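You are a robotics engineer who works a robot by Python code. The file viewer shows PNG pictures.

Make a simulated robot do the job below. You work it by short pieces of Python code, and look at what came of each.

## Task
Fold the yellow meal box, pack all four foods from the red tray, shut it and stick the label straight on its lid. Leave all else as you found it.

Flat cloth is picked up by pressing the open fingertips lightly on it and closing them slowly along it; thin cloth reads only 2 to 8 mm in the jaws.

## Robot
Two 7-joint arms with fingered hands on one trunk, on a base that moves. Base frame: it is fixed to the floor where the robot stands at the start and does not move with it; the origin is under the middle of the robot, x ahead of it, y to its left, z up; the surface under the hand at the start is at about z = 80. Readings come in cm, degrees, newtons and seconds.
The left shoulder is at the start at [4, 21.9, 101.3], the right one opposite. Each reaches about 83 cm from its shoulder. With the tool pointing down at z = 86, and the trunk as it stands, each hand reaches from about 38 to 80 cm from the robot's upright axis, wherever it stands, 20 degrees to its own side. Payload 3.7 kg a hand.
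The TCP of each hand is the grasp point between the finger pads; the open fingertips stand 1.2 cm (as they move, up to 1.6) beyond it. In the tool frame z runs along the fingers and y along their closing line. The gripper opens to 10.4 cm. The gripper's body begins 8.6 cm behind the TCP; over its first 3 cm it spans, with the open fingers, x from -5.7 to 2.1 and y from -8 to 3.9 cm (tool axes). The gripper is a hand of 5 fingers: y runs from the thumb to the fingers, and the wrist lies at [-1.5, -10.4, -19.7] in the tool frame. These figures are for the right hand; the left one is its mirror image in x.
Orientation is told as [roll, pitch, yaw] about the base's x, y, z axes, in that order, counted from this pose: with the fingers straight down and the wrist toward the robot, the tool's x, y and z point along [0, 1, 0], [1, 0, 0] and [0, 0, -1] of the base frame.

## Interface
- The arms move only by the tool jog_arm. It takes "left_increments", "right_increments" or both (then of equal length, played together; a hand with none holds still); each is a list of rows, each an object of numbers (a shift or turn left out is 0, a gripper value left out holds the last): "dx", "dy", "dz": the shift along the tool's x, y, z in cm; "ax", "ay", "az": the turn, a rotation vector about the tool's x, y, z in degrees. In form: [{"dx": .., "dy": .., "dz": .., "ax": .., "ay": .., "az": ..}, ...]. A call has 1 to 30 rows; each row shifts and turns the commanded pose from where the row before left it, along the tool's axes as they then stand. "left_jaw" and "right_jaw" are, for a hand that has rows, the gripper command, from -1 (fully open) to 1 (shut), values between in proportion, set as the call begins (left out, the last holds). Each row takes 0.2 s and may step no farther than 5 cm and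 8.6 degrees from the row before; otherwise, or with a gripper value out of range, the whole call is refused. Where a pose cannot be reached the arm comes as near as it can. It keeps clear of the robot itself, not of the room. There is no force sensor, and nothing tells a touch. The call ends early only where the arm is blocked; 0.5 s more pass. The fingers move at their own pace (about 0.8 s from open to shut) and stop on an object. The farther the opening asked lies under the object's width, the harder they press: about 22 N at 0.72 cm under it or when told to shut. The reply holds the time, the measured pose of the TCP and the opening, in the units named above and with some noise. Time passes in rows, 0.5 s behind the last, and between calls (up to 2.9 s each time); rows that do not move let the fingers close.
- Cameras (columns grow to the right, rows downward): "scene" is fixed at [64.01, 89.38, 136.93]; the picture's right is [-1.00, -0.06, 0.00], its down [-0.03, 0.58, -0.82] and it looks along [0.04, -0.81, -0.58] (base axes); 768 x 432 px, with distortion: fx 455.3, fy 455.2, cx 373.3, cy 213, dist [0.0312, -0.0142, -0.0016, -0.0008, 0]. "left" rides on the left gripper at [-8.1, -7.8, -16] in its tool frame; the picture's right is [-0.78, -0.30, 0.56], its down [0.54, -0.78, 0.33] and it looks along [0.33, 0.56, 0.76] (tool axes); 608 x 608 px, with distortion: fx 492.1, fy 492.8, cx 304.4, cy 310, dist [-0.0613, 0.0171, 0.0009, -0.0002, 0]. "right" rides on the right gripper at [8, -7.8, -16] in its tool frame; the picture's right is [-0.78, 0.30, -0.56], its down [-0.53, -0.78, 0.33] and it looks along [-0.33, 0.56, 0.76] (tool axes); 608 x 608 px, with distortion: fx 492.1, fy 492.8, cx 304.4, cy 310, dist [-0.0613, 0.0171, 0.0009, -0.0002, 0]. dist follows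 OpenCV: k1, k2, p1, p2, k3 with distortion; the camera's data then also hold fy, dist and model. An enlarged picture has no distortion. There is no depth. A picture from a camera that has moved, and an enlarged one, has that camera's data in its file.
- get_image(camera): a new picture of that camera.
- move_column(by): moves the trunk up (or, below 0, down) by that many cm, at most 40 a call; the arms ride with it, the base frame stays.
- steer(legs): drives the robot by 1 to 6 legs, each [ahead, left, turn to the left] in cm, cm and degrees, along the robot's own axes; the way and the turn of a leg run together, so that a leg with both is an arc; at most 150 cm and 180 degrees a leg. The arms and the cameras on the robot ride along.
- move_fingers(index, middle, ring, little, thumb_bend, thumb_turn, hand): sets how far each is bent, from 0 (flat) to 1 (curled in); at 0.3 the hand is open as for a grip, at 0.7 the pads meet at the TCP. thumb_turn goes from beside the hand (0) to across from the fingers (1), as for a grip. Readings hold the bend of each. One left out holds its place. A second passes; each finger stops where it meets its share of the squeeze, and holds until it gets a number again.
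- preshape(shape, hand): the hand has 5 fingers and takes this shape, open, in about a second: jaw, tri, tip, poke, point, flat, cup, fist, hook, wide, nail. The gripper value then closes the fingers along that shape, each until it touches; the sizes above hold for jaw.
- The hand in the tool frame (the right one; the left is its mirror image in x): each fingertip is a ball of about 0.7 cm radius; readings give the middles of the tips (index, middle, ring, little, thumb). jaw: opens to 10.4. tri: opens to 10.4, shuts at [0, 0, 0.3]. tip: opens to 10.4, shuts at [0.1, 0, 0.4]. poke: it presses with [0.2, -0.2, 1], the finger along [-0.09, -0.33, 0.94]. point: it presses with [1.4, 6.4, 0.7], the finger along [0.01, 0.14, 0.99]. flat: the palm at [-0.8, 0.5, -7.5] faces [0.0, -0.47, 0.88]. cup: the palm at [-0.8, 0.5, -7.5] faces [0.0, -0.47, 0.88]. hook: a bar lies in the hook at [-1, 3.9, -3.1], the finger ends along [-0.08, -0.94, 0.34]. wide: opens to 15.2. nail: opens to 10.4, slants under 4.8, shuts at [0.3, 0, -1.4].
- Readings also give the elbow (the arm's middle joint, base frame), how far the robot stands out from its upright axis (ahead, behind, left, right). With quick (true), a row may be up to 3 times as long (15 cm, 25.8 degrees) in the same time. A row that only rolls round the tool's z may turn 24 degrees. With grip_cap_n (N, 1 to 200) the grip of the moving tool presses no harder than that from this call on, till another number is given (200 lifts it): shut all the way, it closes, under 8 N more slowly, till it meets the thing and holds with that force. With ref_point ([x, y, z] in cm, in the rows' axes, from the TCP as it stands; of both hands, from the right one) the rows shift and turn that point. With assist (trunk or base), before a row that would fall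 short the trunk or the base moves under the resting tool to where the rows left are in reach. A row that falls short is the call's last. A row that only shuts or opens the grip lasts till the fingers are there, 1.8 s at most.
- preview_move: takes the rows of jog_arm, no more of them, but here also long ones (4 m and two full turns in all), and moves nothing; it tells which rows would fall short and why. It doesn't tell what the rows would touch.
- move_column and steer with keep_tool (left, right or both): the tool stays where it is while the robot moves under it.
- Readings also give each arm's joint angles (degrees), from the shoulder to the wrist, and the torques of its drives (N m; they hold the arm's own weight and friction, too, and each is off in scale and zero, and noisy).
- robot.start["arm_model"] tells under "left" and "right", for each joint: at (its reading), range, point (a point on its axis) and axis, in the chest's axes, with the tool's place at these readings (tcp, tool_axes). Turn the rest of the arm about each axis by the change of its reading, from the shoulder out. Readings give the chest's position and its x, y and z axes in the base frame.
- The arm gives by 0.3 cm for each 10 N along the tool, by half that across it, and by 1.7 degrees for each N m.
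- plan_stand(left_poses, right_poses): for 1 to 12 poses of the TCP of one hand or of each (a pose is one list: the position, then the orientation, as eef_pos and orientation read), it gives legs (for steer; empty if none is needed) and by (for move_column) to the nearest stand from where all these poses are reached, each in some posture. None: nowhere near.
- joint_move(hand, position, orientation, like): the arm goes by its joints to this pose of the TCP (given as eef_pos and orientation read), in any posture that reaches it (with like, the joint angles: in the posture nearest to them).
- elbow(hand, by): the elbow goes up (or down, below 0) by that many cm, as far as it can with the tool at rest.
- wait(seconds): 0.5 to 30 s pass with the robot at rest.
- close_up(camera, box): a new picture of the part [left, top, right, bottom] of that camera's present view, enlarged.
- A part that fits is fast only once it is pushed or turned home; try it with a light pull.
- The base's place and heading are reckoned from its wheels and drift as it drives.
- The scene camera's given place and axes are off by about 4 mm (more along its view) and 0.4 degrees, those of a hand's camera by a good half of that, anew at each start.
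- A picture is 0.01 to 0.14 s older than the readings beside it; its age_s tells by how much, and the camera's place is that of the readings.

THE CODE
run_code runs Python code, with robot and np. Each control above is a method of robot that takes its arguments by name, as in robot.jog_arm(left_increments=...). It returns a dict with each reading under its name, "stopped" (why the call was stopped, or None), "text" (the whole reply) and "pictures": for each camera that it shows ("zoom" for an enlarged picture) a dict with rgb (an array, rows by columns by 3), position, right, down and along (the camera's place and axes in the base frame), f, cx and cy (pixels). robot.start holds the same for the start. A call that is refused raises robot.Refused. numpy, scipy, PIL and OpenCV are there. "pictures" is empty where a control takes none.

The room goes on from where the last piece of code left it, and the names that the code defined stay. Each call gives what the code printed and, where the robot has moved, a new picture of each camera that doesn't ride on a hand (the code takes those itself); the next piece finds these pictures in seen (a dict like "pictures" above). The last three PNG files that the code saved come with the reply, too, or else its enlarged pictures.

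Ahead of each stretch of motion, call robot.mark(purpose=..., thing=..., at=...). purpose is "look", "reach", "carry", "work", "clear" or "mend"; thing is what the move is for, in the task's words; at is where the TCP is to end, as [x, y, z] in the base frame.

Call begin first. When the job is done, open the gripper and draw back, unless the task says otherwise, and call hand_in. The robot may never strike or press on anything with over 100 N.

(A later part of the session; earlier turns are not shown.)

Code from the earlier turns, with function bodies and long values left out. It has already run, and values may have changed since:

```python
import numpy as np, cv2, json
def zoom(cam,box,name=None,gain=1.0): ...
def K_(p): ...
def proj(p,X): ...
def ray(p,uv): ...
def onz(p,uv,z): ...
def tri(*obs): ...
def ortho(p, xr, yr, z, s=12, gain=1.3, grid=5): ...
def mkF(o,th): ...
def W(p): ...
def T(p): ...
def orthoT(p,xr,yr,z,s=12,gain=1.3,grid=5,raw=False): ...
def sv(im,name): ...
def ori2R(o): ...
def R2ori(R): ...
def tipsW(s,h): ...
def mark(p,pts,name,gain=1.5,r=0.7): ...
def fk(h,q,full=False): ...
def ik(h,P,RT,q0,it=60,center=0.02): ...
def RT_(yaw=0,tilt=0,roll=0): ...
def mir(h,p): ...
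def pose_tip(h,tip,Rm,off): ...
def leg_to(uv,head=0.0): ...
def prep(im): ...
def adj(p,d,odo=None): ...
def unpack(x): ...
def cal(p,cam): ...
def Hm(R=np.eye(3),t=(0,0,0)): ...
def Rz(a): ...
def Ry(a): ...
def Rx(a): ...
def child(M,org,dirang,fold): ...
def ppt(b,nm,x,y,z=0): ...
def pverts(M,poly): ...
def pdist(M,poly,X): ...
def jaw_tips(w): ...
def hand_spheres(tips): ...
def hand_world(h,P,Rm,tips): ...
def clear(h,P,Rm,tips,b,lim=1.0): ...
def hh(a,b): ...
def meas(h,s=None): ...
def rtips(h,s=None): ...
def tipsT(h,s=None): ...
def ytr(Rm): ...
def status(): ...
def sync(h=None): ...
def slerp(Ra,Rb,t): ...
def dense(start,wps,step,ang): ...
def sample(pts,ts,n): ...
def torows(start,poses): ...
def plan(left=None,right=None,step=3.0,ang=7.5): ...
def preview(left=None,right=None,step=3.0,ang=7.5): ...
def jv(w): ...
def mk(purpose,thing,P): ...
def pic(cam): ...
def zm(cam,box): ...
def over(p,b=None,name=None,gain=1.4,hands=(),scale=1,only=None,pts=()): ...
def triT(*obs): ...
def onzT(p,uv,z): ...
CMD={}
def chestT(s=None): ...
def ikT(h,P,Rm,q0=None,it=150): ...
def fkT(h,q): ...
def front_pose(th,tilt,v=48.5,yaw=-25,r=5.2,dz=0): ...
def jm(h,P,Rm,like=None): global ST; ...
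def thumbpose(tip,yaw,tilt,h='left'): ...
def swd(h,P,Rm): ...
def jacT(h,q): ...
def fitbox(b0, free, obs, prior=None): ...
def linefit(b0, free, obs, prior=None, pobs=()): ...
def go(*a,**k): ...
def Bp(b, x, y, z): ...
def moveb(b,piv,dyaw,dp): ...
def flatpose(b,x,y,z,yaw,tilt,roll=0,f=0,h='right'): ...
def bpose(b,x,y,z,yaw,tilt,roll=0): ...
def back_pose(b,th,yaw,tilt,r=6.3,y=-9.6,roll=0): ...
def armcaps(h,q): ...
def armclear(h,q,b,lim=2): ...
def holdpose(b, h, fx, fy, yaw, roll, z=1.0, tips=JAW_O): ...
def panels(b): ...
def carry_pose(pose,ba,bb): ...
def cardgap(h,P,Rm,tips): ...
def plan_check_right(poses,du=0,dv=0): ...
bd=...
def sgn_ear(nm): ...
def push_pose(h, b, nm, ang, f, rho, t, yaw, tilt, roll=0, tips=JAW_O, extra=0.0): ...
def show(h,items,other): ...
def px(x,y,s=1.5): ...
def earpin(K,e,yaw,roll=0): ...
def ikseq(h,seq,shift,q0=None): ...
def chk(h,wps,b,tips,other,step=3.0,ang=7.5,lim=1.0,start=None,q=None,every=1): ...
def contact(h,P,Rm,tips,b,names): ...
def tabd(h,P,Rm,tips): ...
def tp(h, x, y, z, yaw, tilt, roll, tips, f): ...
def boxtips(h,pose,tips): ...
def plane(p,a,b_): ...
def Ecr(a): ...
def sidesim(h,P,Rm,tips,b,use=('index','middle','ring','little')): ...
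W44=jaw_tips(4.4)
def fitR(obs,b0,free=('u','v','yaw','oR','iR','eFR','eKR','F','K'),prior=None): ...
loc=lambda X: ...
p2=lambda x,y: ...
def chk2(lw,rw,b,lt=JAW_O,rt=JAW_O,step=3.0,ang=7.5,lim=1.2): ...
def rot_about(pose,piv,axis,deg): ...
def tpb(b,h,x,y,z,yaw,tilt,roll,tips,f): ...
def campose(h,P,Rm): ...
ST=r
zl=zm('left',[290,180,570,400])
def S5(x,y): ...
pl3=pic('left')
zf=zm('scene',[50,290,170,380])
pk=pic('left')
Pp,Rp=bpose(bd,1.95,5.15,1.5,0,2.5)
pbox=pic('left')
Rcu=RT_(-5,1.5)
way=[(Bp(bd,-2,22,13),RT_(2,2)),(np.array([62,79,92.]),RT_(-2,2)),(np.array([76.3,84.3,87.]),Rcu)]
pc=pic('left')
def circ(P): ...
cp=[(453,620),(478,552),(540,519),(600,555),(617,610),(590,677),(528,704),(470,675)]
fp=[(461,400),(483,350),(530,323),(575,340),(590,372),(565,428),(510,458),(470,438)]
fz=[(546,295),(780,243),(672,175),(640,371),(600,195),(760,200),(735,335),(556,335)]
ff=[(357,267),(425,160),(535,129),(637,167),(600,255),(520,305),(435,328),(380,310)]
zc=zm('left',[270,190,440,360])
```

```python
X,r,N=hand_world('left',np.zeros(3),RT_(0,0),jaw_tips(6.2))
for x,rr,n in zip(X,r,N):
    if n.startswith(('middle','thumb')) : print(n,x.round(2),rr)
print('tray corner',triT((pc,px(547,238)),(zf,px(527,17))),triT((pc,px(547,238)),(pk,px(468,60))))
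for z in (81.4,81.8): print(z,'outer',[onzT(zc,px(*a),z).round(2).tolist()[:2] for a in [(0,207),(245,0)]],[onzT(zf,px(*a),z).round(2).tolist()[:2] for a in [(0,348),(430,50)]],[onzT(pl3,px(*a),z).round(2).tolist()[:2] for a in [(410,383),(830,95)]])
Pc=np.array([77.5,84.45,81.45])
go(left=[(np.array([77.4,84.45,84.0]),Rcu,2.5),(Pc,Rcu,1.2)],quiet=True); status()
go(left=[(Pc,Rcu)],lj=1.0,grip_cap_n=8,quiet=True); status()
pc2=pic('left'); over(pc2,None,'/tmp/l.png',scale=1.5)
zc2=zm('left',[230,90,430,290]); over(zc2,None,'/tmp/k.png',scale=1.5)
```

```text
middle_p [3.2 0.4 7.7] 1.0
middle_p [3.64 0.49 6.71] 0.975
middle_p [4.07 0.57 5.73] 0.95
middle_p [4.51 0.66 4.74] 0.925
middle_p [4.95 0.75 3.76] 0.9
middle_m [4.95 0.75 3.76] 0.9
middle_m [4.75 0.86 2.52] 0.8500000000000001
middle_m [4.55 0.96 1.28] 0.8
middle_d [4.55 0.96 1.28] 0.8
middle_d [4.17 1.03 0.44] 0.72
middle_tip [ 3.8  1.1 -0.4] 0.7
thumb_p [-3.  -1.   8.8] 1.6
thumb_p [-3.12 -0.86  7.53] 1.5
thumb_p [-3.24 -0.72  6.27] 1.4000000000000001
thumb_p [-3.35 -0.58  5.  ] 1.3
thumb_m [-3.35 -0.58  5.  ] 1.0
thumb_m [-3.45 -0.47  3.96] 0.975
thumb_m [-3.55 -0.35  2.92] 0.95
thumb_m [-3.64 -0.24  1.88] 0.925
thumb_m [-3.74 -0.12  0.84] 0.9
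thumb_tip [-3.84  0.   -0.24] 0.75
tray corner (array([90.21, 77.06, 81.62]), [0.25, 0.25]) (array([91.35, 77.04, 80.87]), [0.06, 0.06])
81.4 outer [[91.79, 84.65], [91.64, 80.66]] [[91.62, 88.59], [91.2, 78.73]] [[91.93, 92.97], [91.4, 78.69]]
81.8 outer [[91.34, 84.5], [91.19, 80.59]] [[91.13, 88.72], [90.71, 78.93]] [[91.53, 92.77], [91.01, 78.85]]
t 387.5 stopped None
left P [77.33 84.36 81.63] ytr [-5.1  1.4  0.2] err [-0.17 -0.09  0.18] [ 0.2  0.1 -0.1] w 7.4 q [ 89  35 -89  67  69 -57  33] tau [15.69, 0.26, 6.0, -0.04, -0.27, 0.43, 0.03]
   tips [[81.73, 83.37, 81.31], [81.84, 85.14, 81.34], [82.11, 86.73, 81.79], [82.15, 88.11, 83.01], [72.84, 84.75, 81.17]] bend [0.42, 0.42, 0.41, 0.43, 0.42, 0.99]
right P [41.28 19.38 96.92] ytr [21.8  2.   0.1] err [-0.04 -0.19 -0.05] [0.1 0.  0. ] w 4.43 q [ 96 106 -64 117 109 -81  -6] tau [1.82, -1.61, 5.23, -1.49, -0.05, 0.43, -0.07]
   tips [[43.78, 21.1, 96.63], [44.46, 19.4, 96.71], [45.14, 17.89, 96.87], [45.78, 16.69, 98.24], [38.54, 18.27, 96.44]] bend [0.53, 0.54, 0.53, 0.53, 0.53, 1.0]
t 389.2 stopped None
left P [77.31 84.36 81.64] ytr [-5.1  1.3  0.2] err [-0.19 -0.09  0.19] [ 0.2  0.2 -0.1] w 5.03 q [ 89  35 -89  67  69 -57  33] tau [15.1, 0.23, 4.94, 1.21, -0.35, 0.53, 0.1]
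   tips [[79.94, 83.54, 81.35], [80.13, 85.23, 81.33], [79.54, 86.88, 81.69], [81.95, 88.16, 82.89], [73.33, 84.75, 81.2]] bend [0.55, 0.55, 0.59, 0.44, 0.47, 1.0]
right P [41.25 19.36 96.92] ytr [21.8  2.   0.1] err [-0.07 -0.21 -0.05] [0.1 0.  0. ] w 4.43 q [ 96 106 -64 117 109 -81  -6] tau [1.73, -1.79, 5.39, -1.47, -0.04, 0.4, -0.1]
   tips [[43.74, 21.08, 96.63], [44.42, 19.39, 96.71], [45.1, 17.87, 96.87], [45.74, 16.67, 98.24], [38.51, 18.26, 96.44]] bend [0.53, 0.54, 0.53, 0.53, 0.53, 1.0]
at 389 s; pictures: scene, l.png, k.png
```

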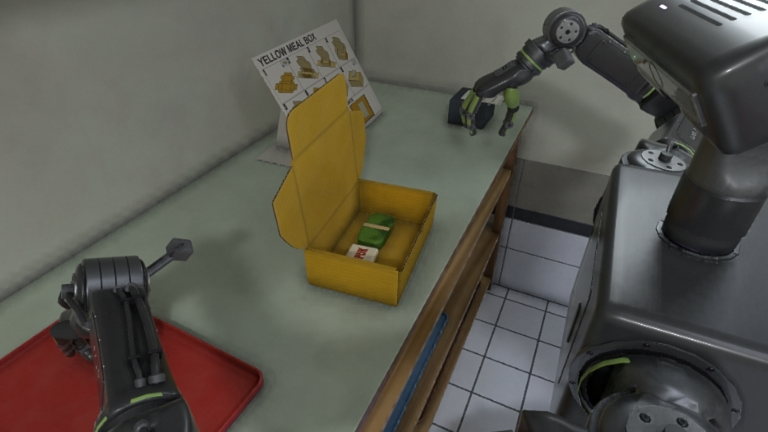

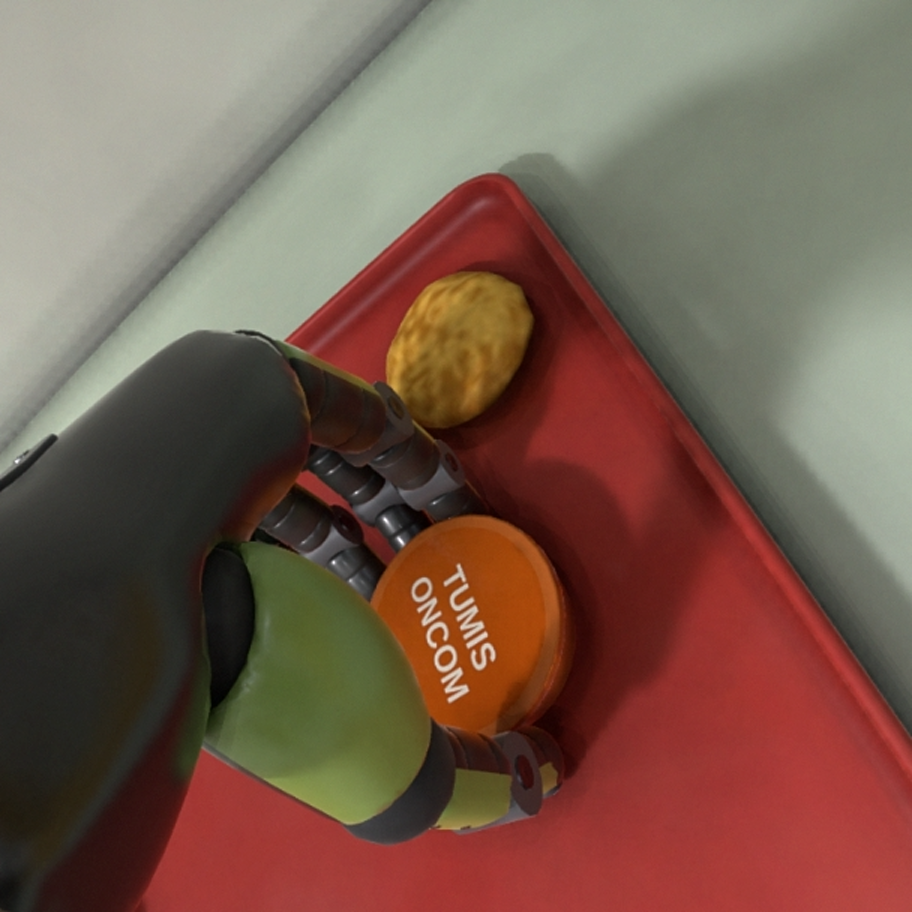

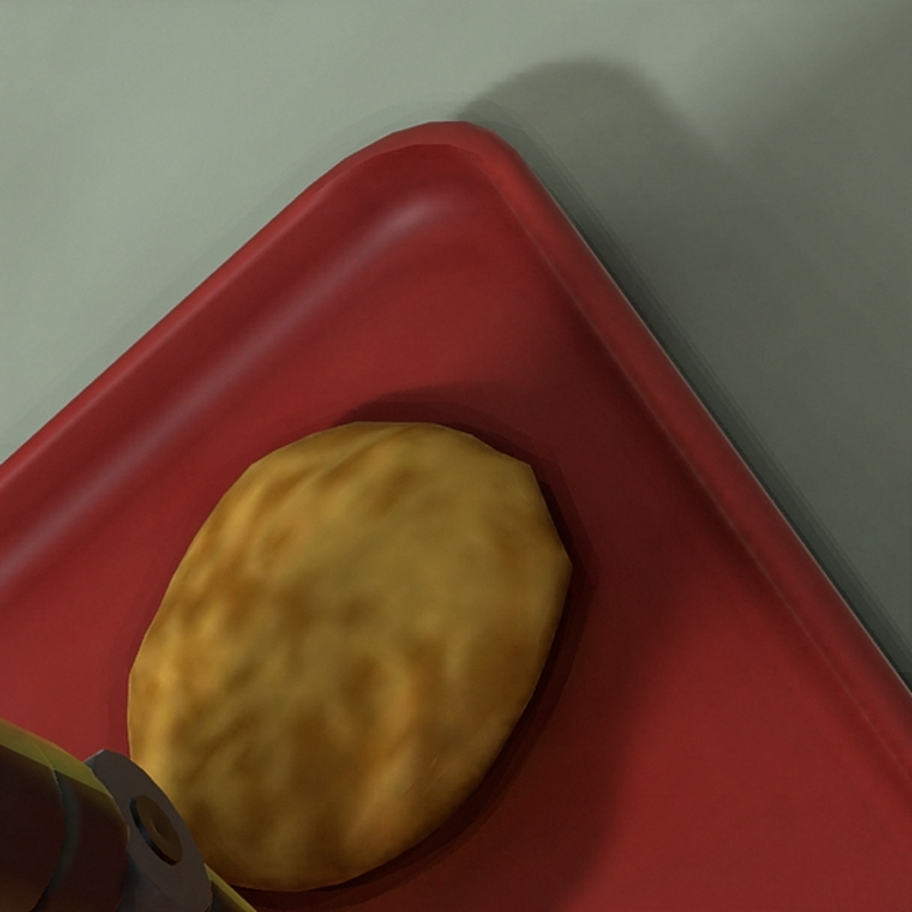

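```python
tipsC=np.array(ST['left_fingertips'])*np.array([-1,1,1])
print(tipsC, np.array(jaw_tips(5.0)))
Pp,Rp=bpose(bd,-4.85,-3.8,1.35,-100,1.5)
way=[(Pc+np.array([-0.3,0,3.5]),Rcu,2.0),(np.array([62,78,92.]),RT_(-35,1.5)),(Bp(bd,-3.5,18,13),RT_(-68,1.5)),(Bp(bd,-4.5,0,11.5),Rp),(Bp(bd,-4.85,-3.6,8.0),Rp,3),(Bp(bd,-4.85,-3.8,3.5),Rp,2.5),(Pp,Rp,1)]
q=chk('left',way,bd,tipsC,('right',*CMD['right'],W44),step=4,lim=1.8,every=1)
preview(left=way,step=4)
print(clear('left',*bpose(bd,-4.2,-3.8,1.35,-100,1.5),jaw_tips(6.8),bd,2))
```

```text
[[ 0.58  2.68  0.35]
 [-1.12  2.72  0.38]
 [-2.71  2.    0.  ]
 [-4.2   4.31 -1.14]
 [-0.04 -4.01  0.35]] [[ 0.6   3.18  0.35]
 [-1.1   3.2   0.4 ]
 [-2.75  3.28  0.  ]
 [-4.25  3.28 -1.54]
 [ 0.   -3.25  0.25]]
0 [23.4 38.6  3.3] [-5  2  0] 53.3 [ 89  35 -86  66  69 -59  31] 0.0 {} {} 55.7
1 [22.6 38.3  5.2] [-6  2  0] 52.6 [ 90  36 -84  69  70 -61  30] 0.0 {} {} 55.3
2 [19.3 36.9  6.7] [-13   1   0] 49.8 [ 90  40 -82  78  72 -63  28] 0.0 {} {} 53.7
3 [16.1 35.5  8.2] [-19   2   0] 47.2 [ 91  44 -80  86  74 -65  26] 0.0 {} {} 52.5
4 [12.8 34.1  9.8] [-26   2   0] 44.8 [ 92  46 -78  93  78 -67  23] 0.0 {} {} 51.5
5 [ 9.5 32.7 11.3] [-32   1   0] 42.6 [ 92  49 -76  99  82 -68  20] 0.0 {} {} 50.8
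6 [ 6.6 30.5 12.1] [-39   2   0] 40.8 [ 93  49 -75 104  85 -69  18] 0.0 {} {} 49.2
7 [ 4.  27.7 12.3] [-45   2   0] 39.2 [ 93  47 -74 108  87 -69  17] 0.0 {} {} 46.9
8 [ 1.3 24.8 12.5] [-52   1   0] 37.9 [ 93  45 -74 111  89 -69  16] 0.0 {} {} 44.6
9 [-1.3 21.9 12.7] [-58   2   0] 36.9 [ 93  43 -73 113  90 -69  15] 0.0 {'dL': ('little_m', 1.4)} {} 41.1
10 [-3.9 19.1 12.9] [-65   2   0] 36.0 [ 93  39 -73 115  92 -69  14] 0.0 {} {} 37.7
11 [-5.2 15.8 12.8] [-71   1   0] 36.7 [ 93  34 -73 114  93 -68  12] 0.0 {} {} 34.1
12 [-5.  11.9 12.5] [-76   1   0] 39.0 [ 93  26 -73 108  94 -68   7] 0.0 {} {} 30.3
13 [-4.9  8.  12.2] [-82   2   0] 41.7 [ 92  19 -74 102  95 -67   2] 0.0 {} {} 26.6
14 [-4.7  4.2 11.9] [-88   1   0] 44.5 [ 92  12 -74  94  96 -68  -5] 0.0 {} {} 23.0
15 [-4.5  0.3 11.6] [-93   1   0] 47.7 [ 91   4 -74  85  98 -68 -13] 0.0 {} {} 19.3
16 [-4.5 -2.1  9.9] [-94   2   0] 49.0 [ 90   0 -75  81  97 -67 -15] 0.0 {} {} 17.3
17 [-4.5 -4.1  7.8] [-94   2   0] 49.9 [ 88  -3 -77  78  95 -65 -15] 0.0 {} {} 16.0
18 [-4.5 -4.2  5.4] [-94   2   0] 49.8 [ 86  -3 -78  79  93 -63 -16] 0.0 {'F': ('index_m', 1.3), 'iR': ('little_m', 1.5)} {} 16.5
19 [-4.4 -4.3  3.3] [-94   2   0] 49.8 [ 83  -3 -79  79  91 -62 -16] 0.0 {'F': ('index_p', 0.9), 'iR': ('little_m', 1.4)} {} 17.1
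20 [-4.4 -4.3  2.3] [-94   2   0] 49.7 [ 82  -3 -80  79  90 -62 -16] 0.0 {'floor': ('thumb_tip', 0.9), 'F': ('index_p', 0.8), 'eFR': ('little_m', 1.8), 'iR': ('little_p', 1.3), 'table': ('thumb_tip', 1.1)} {} 17.5
21 [-4.4 -4.3  1.3] [-94   2   0] 49.7 [ 81  -3 -80  79  89 -61 -17] 0.0 {'floor': ('thumb_tip', -0.1), 'F': ('index_p', 0.7), 'eFR': ('little_p', 1.7), 'iR': ('little_p', 1.3), 'table': ('thumb_tip', 0.1)} {} 17.9
rows 22 every row is in reach
left fingertips at the last pose, as now bent (base frame): [[59.9, 16.7, 81.2], [61.4, 15.9, 81.2], [63.1, 15.7, 81.6], [63.4, 13.1, 82.9], [63.5, 22.4, 81.2]]
{'floor': ('thumb_tip', 0.1), 'F': ('palm', 1.3), 'eFR': ('little_p', 1.6), 'eKR': ('little_m', 1.9), 'oR': ('little_p', 1.7), 'iR': ('little_p', 1.1), 'table': ('thumb_tip', 0.3)}
at 389 s; pictures: scene
```

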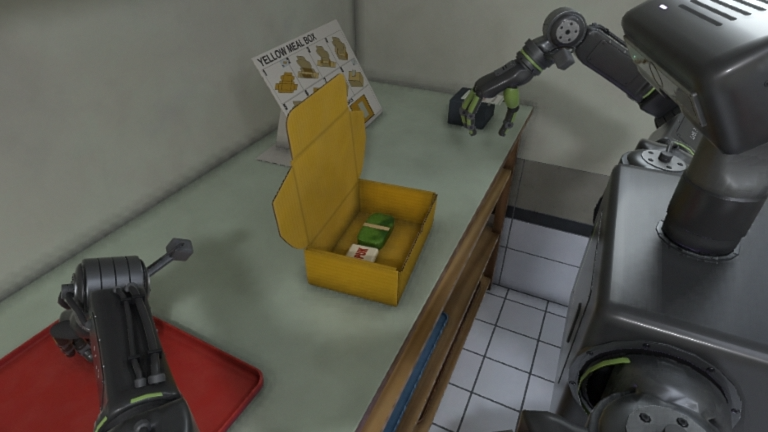

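```python
way[1]=(np.array([60.5,79,92.]),RT_(-35,1.5)); way[2]=(Bp(bd,-4.5,18,13),RT_(-68,1.5))
mk('carry','orange cup',Bp(bd,-4.2,-3.8,1.35))
go(left=way[:-1],step=4,quiet=True); status()
pl=pic('left'); over(pl,bd,'/tmp/l.png',scale=1.5)
```

```text
t 393.7 stopped None
left P [49.16 41.74 83.72] ytr [-94.2   1.7  -0.1] err [-0.35  0.12  0.17] [-0.2  0.1  0.1] w 4.64 q [ 91  -2 -88  80 101 -55 -16] tau [14.69, 0.72, 7.45, 0.42, 0.02, 0.85, 0.11]
   tips [[48.35, 39.14, 83.32], [50.08, 38.94, 83.42], [51.65, 39.37, 83.73], [53.04, 37.17, 84.98], [49.5, 45.45, 83.32]] bend [0.55, 0.55, 0.6, 0.44, 0.5, 1.0]
right P [41.27 19.36 96.91] ytr [21.8  2.   0. ] err [-0.05 -0.21 -0.06] [0. 0. 0.] w 4.43 q [ 96 106 -63 118 109 -81  -6] tau [1.47, -1.37, 4.9, -1.69, 0.03, 0.34, -0.1]
   tips [[43.76, 21.08, 96.62], [44.45, 19.39, 96.7], [45.12, 17.87, 96.87], [45.77, 16.67, 98.24], [38.53, 18.26, 96.43]] bend [0.53, 0.54, 0.53, 0.53, 0.53, 1.0]
at 394 s; pictures: scene, l.png
```

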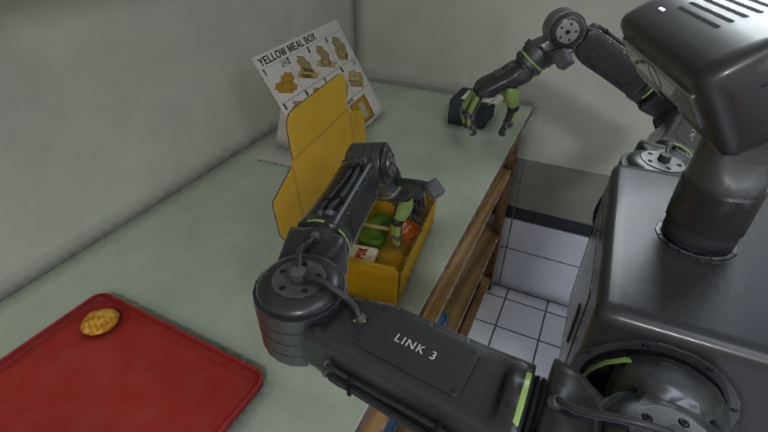

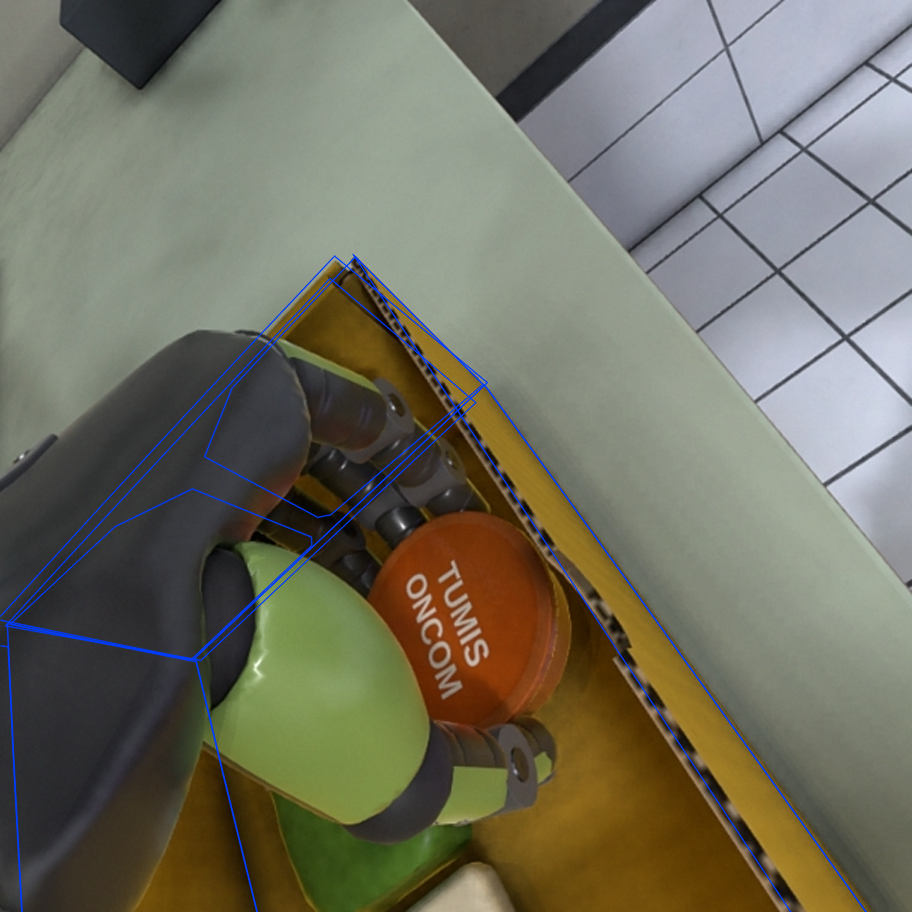

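```python
Pp2=Bp(bd,-3.75,-3.9,1.3)
go(left=[(Bp(bd,-4.65,-3.9,1.4),Rp,1.1),(Pp2,Rp,0.5)],quiet=True); status()
mk('clear','orange cup',Bp(bd,-4,0,12))
go(left=[(Pp2,Rp)],lj=jv(6.7),quiet=True); status()
pl=pic('left'); over(pl,bd,'/tmp/l.png',scale=1.5)
Rf=RT_(-3,1)
way=[(Bp(bd,-3.9,-3.9,4.5),Rp,1.6),(Bp(bd,-4.2,-2.5,9.5),Rp,3),(Bp(bd,-4.8,4,12),Rp),(Bp(bd,-5.5,18,13),RT_(-68,1.5)),(np.array([60,79,92.]),RT_(-35,1.5)),(np.array([78,81.5,88.5]),RT_(-8,3)),(np.array([85.2,81.3,85.0]),RT_(-3,3),3)]
q=chk('left',way,bd,jaw_tips(6.7),('right',*CMD['right'],W44),step=4.5,lim=1.8,every=1)
```

```text
t 394.8 stopped None
left P [50.31 41.63 81.58] ytr [-94.2   1.7  -0.2] err [-0.31 -0.01  0.23] [-0.2  0.2  0.1] w 4.64 q [ 88  -2 -88  77 100 -54 -19] tau [14.16, 0.53, 6.28, 0.15, -0.15, 0.66, -0.11]
   tips [[49.5, 39.03, 81.18], [51.23, 38.82, 81.28], [52.88, 39.36, 81.6], [54.19, 37.05, 82.83], [50.54, 45.29, 81.1]] bend [0.55, 0.55, 0.6, 0.44, 0.51, 1.0]
right P [41.15 19.4  96.96] ytr [21.8  2.   0. ] err [-0.18 -0.17 -0.01] [0. 0. 0.] w 4.43 q [ 96 106 -63 118 109 -81  -6] tau [1.37, -1.49, 5.0, -1.77, -0.03, 0.41, -0.08]
   tips [[43.64, 21.12, 96.67], [44.32, 19.42, 96.75], [45.0, 17.9, 96.92], [45.64, 16.71, 98.29], [38.41, 18.29, 96.48]] bend [0.53, 0.54, 0.53, 0.53, 0.53, 1.0]
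t 396.1 stopped None
left P [50.33 41.65 81.51] ytr [-94.1   1.7  -0.1] err [-0.28  0.01  0.16] [-0.2  0.1  0.2] w 7.3 q [ 88  -2 -88  77 100 -54 -19] tau [15.15, -0.1, 6.69, 0.79, 0.17, 0.49, 0.02]
   tips [[49.44, 37.5, 81.25], [51.19, 37.53, 81.23], [52.91, 37.26, 81.64], [54.21, 37.12, 82.91], [50.73, 46.51, 81.06]] bend [0.44, 0.44, 0.44, 0.44, 0.39, 0.99]
right P [41.18 19.4  96.94] ytr [21.8  2.   0. ] err [-0.14 -0.17 -0.03] [0. 0. 0.] w 4.43 q [ 96 106 -63 118 109 -81  -6] tau [1.58, -1.5, 5.26, -1.73, -0.06, 0.45, -0.07]
   tips [[43.67, 21.12, 96.65], [44.36, 19.42, 96.73], [45.03, 17.9, 96.9], [45.67, 16.71, 98.27], [38.44, 18.29, 96.46]] bend [0.53, 0.54, 0.53, 0.53, 0.53, 1.0]
0 [-3.4 -4.3  2.8] [-94   2   0] 50.5 [ 88  -2 -86  76  99 -57 -19] 0.0 {'floor': ('thumb_tip', 1.5), 'eFR': ('little_m', 1.8), 'oR': ('little_p', 1.7), 'iR': ('little_p', 1.1), 'table': ('thumb_tip', 1.7)} {} 17.6
1 [-3.5 -4.3  4.4] [-94   2   0] 50.5 [ 88  -3 -83  76  98 -59 -18] 0.0 {'iR': ('little_m', 1.3)} {} 17.0
2 [-3.7 -3.6  7. ] [-94   2   0] 50.1 [ 90  -2 -80  78  99 -62 -17] 0.0 {} {} 16.7
3 [-4.  -2.5  9.7] [-94   2   0] 49.5 [ 92   0 -78  79 100 -65 -16] 0.0 {} {} 16.7
4 [-4.8  1.5 11.2] [-94   2   0] 46.9 [ 92   7 -76  87 101 -67 -14] 0.0 {} {} 19.8
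5 [-5.5  5.4 12.1] [-91   2   0] 43.9 [ 93  14 -74  96 100 -68  -8] 0.0 {} {} 23.2
6 [-6.   9.2 12.4] [-84   2   0] 40.5 [ 93  22 -74 105  97 -67   1] 0.0 {} {} 27.0
7 [-6.6 13.  12.7] [-76   2   0] 37.3 [ 94  29 -74 112  95 -67   9] 0.0 {} {} 30.7
8 [-7.2 16.8 13. ] [-69   2   0] 34.4 [ 95  37 -73 119  93 -68  16] 0.0 {} {} 34.4
9 [-4.9 20.1 12.8] [-62   2   0] 34.5 [ 95  42 -73 119  92 -68  18] 0.0 {} {} 38.2
10 [-2.1 23.4 12.6] [-55   2   0] 35.4 [ 94  46 -74 117  90 -69  18] 0.0 {} {} 42.1
11 [ 0.6 26.7 12.4] [-48   1   0] 36.6 [ 94  49 -74 114  88 -69  19] 0.0 {} {} 45.8
12 [ 3.4 30.  12.2] [-41   2   0] 38.2 [ 93  52 -74 110  86 -69  19] 0.0 {} {} 48.3
13 [ 6.3 33.2 11.9] [-35   2   0] 40.0 [ 93  53 -75 106  84 -70  20] 0.0 {} {} 50.8
14 [10.5 33.7 11.1] [-28   2   0] 43.0 [ 92  49 -76  98  79 -69  22] 0.0 {} {} 51.2
15 [14.7 34.3 10.3] [-22   2   0] 46.2 [ 92  44 -77  89  75 -68  25] 0.0 {} {} 51.5
16 [18.9 34.9  9.4] [-16   3   0] 49.5 [ 91  39 -78  79  72 -67  26] 0.0 {} {} 52.3
17 [23.1 35.5  8.6] [-9  3  0] 53.0 [ 91  32 -78  67  69 -65  27] 0.0 {} {} 53.3
18 [26.1 35.6  7.5] [-7  3  0] 55.7 [ 90  27 -78  56  68 -63  25] 0.0 {} {} 54.2
19 [28.7 35.5  6.2] [-5  3  0] 58.0 [ 89  20 -77  44  67 -60  21] 0.0 {} {} 55.1
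20 [31.2 35.4  5. ] [-3  3  0] 60.5 [ 89  11 -75  24  69 -56  12] 0.0 {} {} 56.2
at 396 s; pictures: scene, l.png
```

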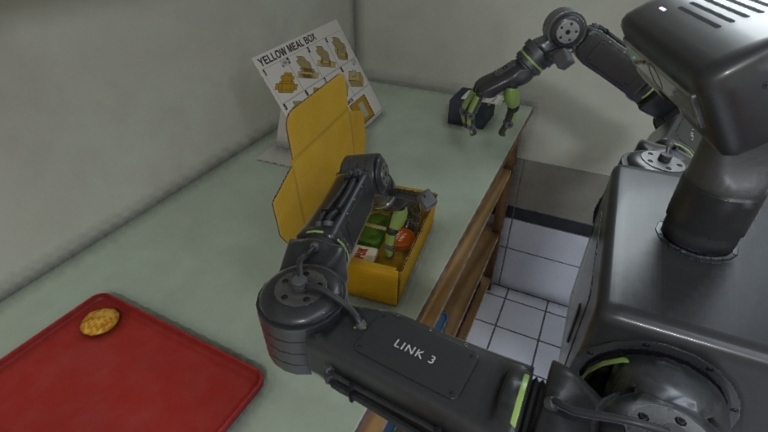

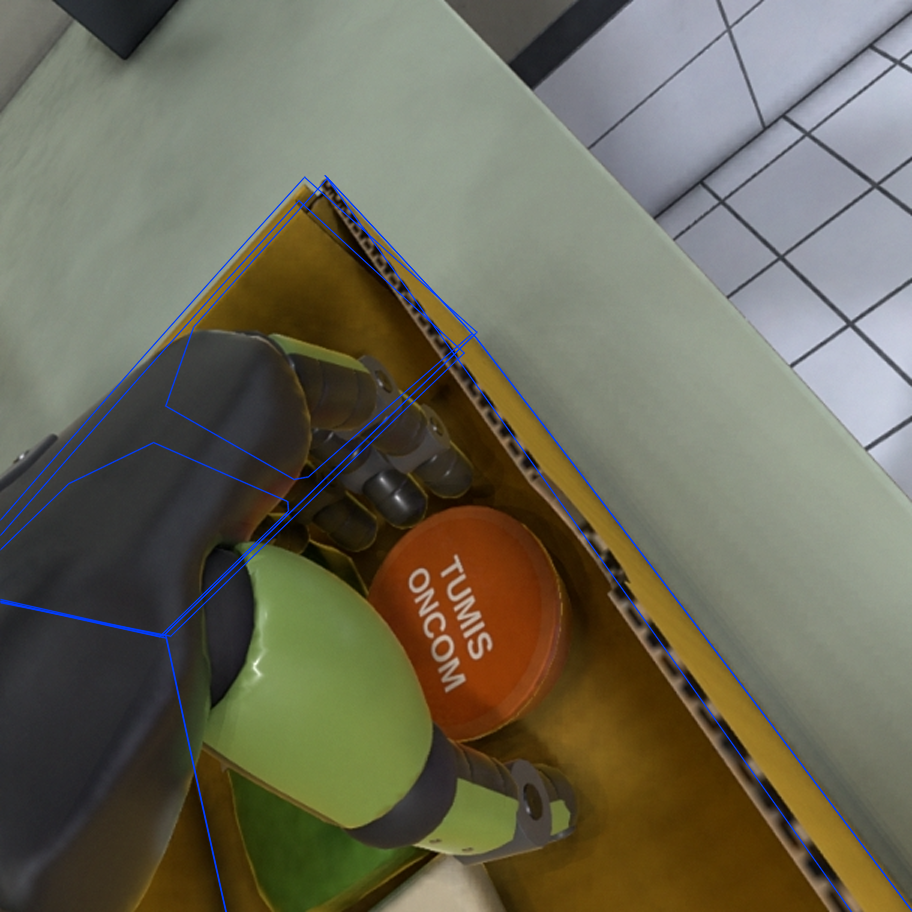

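```python
go(left=way[:3],step=4,quiet=True)
pbox=pic('left'); over(pbox,bd,'/tmp/l.png',scale=1.5)
mk('reach','fritter',np.array([85.5,81.15,81.3]))
way2=way[3:6]+[(np.array([85.1,81.15,84.3]),RT_(-3,2),3)]
go(left=way2,step=4.5,lj=jv(7.0),quiet=True); status()
pf=pic('left'); over(pf,None,'/tmp/k.png',scale=1.5)
z_=zm('scene',[300,150,460,320]); over(z_,bd,'/tmp/z.png',scale=1.5)
```

```text
t 402.2 stopped None
left P [84.98 80.98 84.55] ytr [-3.2  1.7  0. ] err [-0.12 -0.17  0.25] [ 0.   0.3 -0.2] w 6.72 q [ 92  11 -88  26  81 -55  14] tau [20.23, 0.32, 3.02, 0.62, -0.24, 0.75, -0.01]
   tips [[89.14, 80.15, 84.28], [89.23, 81.75, 84.25], [89.34, 83.56, 84.74], [89.45, 84.92, 85.96], [80.8, 81.23, 84.17]] bend [0.44, 0.43, 0.43, 0.44, 0.44, 0.99]
right P [41.37 19.35 96.94] ytr [21.8  2.   0.1] err [ 0.05 -0.22 -0.03] [0.1 0.  0. ] w 4.43 q [ 96 106 -63 117 109 -81  -6] tau [1.3, -1.75, 5.51, -1.42, -0.03, 0.43, -0.11]
   tips [[43.86, 21.07, 96.65], [44.55, 19.38, 96.73], [45.23, 17.86, 96.89], [45.87, 16.66, 98.26], [38.63, 18.25, 96.46]] bend [0.53, 0.54, 0.53, 0.53, 0.53, 1.0]
at 402 s; pictures: scene, l.png, k.png, z.png
```

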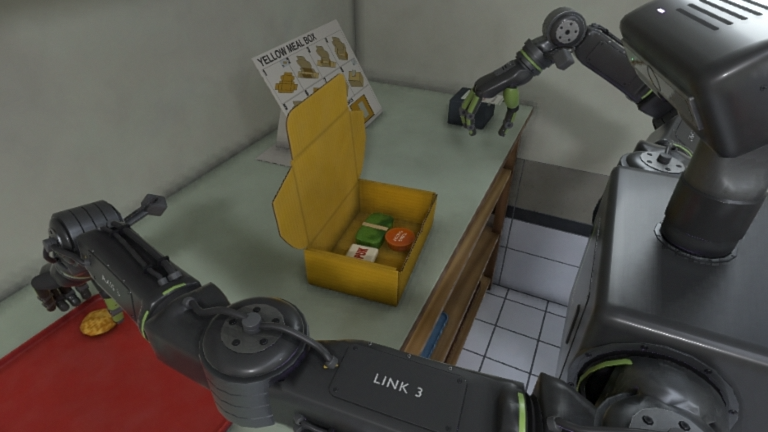

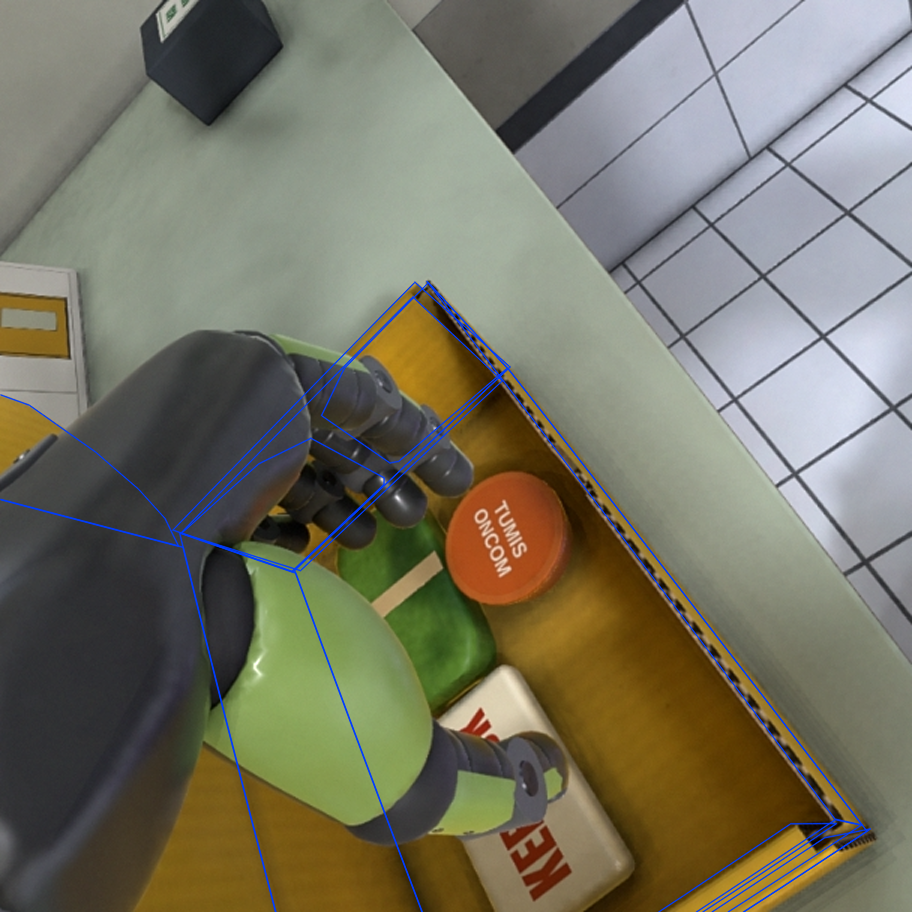

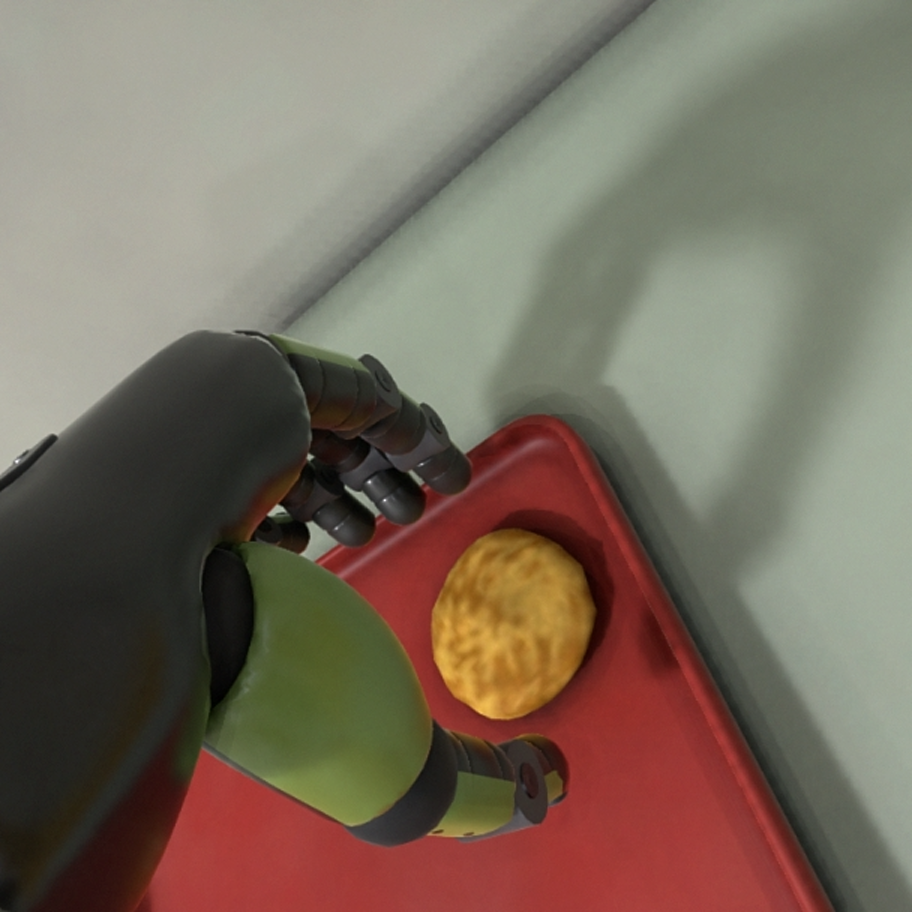

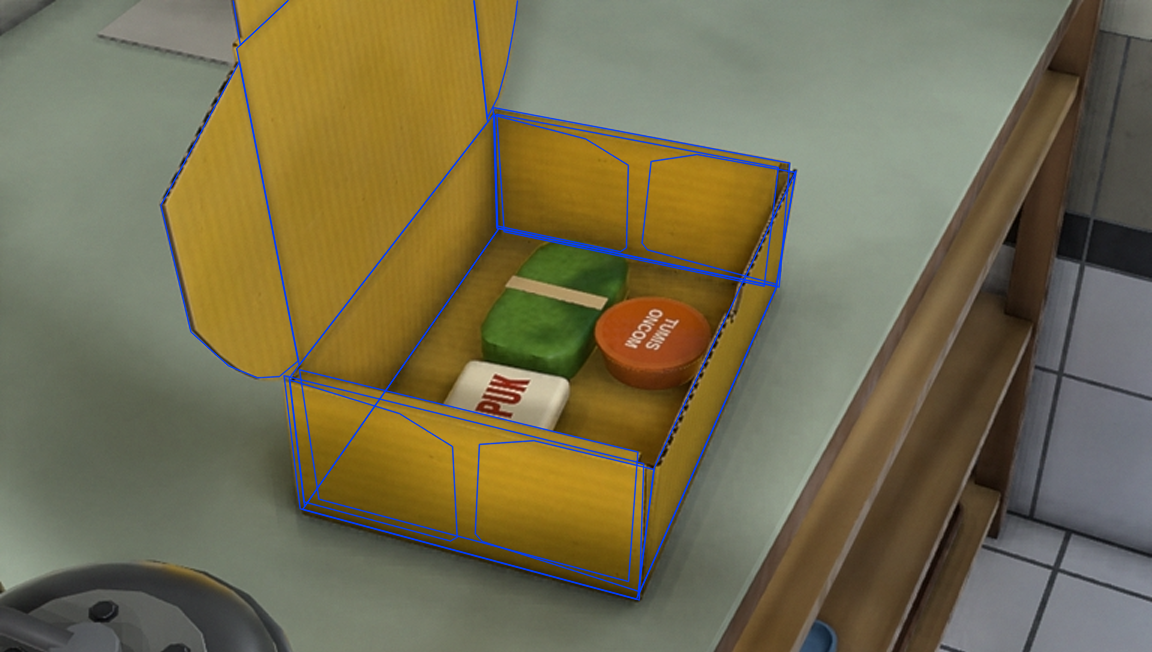

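```python
fq=[(432,632),(455,560),(510,528),(570,552),(596,612),(568,682),(505,719),(452,692)]
for z in (80.7,81,81.3): print(z,circ([onzT(pf,px(*a),z) for a in fq]))
print('cup in box',loc(onzT(pbox,px(503,538),81.95)).round(2),'ker',[loc(onzT(pbox,px(*a),82.0)).round(2) for a in [(512,667),(633,868)]])
Pf=np.array([85.65,81.25,81.12]); Rf=RT_(-3,0.8)
preview(left=[(np.array([85.6,81.25,82.8]),Rf),(Pf,Rf)])
go(left=[(np.array([85.6,81.25,82.8]),Rf,1.6),(Pf,Rf,0.8)],quiet=True); status()
pf2=pic('left'); over(pf2,None,'/tmp/k.png',scale=1.5)
```

```text
80.7 (array([85.69, 81.58]), 2.88)
81 (array([85.54, 81.45]), 2.84)
81.3 (array([85.39, 81.32]), 2.79)
cup in box [-3.73 -3.54  1.9 ] ker [array([-1.24,  1.36,  1.95]), array([-1.54,  9.65,  1.95])]
rows 2 every row is in reach
left fingertips at the last pose, as now bent (base frame): [[113.9, 38.6, 80.9], [114.8, 40.1, 80.9], [115.5, 41.6, 81.3], [116.2, 42.8, 82.6], [106.8, 42.8, 80.9]]
t 403.4 stopped None
left P [85.22 81.01 81.57] ytr [-3.2  0.5  0. ] err [-0.43 -0.24  0.45] [ 0.   0.3 -0.2] w 6.62 q [ 90   4 -88  10  86 -53   3] tau [14.58, -0.28, 0.65, 1.03, -0.16, -0.26, 0.04]
   tips [[89.37, 80.19, 81.22], [89.46, 81.79, 81.19], [89.58, 83.59, 81.68], [89.71, 84.96, 82.89], [81.06, 81.33, 81.25]] bend [0.44, 0.43, 0.43, 0.44, 0.45, 1.0]
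right P [41.12 19.38 96.83] ytr [21.7  2.   0.1] err [-0.2  -0.19 -0.14] [ 0.1  0.  -0.1] w 4.43 q [ 96 106 -63 117 109 -81  -6] tau [1.59, -1.76, 5.81, -1.37, -0.06, 0.28, -0.04]
   tips [[43.62, 21.09, 96.54], [44.3, 19.39, 96.62], [44.97, 17.87, 96.78], [45.62, 16.67, 98.15], [38.38, 18.28, 96.35]] bend [0.53, 0.54, 0.53, 0.53, 0.53, 1.0]
at 403 s; pictures: scene, k.png
```

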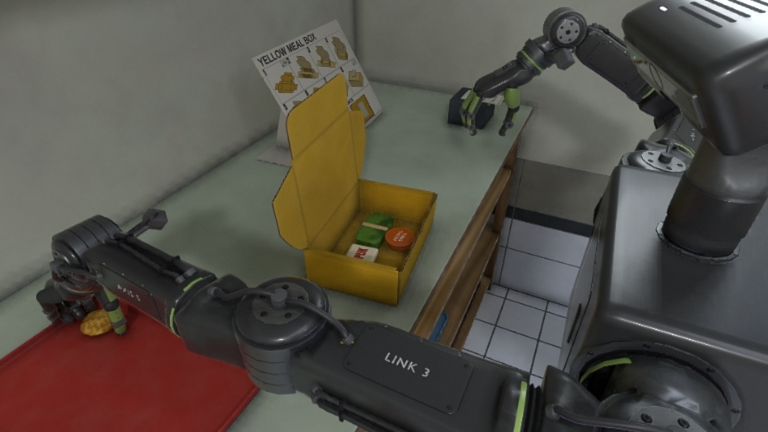

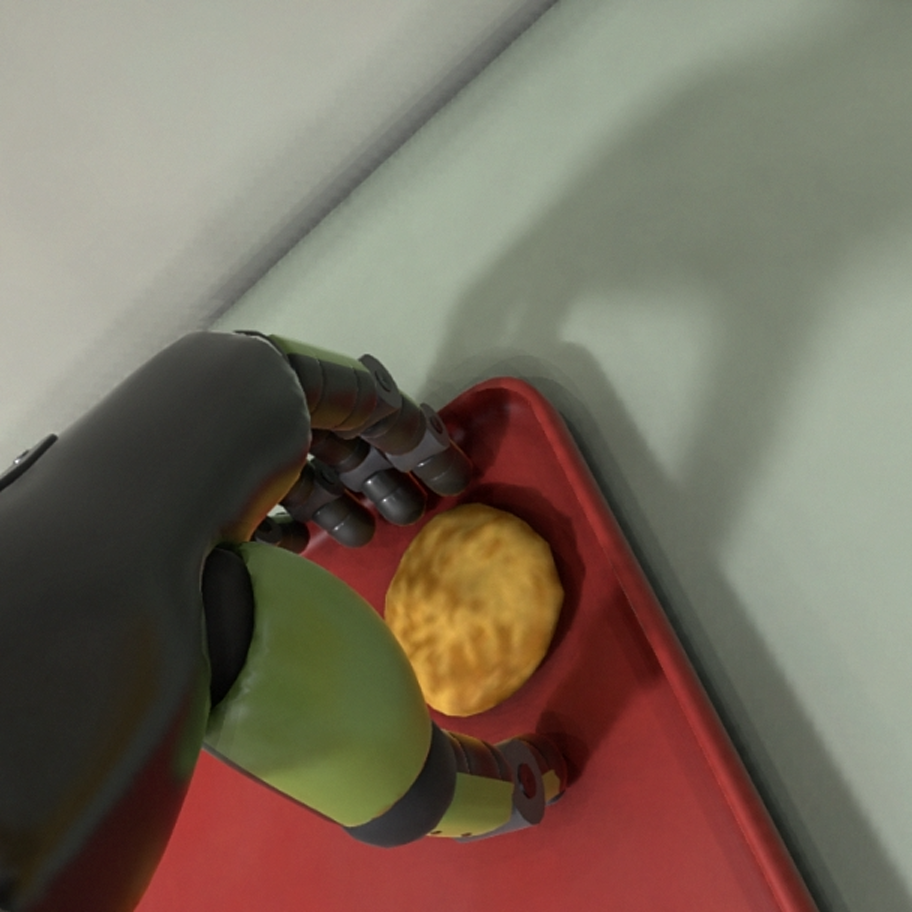

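```python
Pf=Pf+np.array([0,0,0.1])
go(left=[(Pf,Rf)],lj=1.0,grip_cap_n=7,quiet=True); status()
pf3=pic('left'); over(pf3,None,'/tmp/l.png',scale=1.5)
Pp,Rp=bpose(bd,-4.85,5.2,1.2,-103,0.8)
mk('carry','fritter',Pp)
go(left=[(Pf+np.array([-0.1,0,0.8]),Rf,0.8),(Pf+np.array([-0.8,0,3.2]),Rf,1.3)],quiet=True); status()
pf4=pic('left'); over(pf4,None,'/tmp/k.png',scale=1.5)
```

```text
t 404.1 stopped None
left P [85.16 81.03 81.57] ytr [-3.2  0.4  0. ] err [-0.49 -0.22  0.35] [ 0.   0.4 -0.2] w 5.61 q [ 90   4 -88   9  86 -53   3] tau [15.64, -0.17, 0.97, 0.42, -0.14, 0.58, 0.02]
   tips [[88.34, 80.13, 81.22], [88.71, 81.93, 81.26], [88.59, 83.54, 81.63], [88.91, 84.88, 82.64], [81.26, 81.2, 81.4]] bend [0.52, 0.49, 0.51, 0.49, 0.48, 1.0]
right P [41.27 19.45 97.01] ytr [21.8  2.   0. ] err [-0.06 -0.12  0.04] [0. 0. 0.] w 4.43 q [ 96 106 -63 117 109 -81  -6] tau [1.63, -1.99, 5.21, -1.57, -0.03, 0.4, -0.16]
   tips [[43.76, 21.17, 96.72], [44.44, 19.47, 96.8], [45.12, 17.95, 96.97], [45.76, 16.76, 98.34], [38.53, 18.34, 96.53]] bend [0.53, 0.54, 0.53, 0.53, 0.53, 1.0]
t 405.9 stopped None
left P [84.63 81.14 84.46] ytr [-3.2  0.5  0. ] err [-0.22 -0.11  0.04] [ 0.   0.3 -0.2] w 2.98 q [ 92  10 -89  24  83 -56  12] tau [19.51, 0.62, 3.21, 0.61, -0.21, 0.73, 0.02]
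   tips [[85.48, 80.47, 84.03], [85.95, 82.18, 84.01], [85.46, 83.85, 84.51], [89.09, 85.21, 85.73], [80.95, 81.42, 84.1]] bend [0.69, 0.66, 0.7, 0.44, 0.54, 1.0]
right P [41.35 19.38 97.01] ytr [21.8  2.   0.1] err [ 0.03 -0.19  0.04] [0.1 0.  0. ] w 4.43 q [ 96 106 -63 117 109 -81  -6] tau [1.42, -1.68, 5.51, -1.69, -0.07, 0.4, -0.11]
   tips [[43.84, 21.1, 96.72], [44.53, 19.4, 96.8], [45.21, 17.88, 96.96], [45.85, 16.68, 98.33], [38.61, 18.27, 96.53]] bend [0.53, 0.54, 0.53, 0.53, 0.53, 1.0]
at 406 s; pictures: scene, l.png, k.png
```

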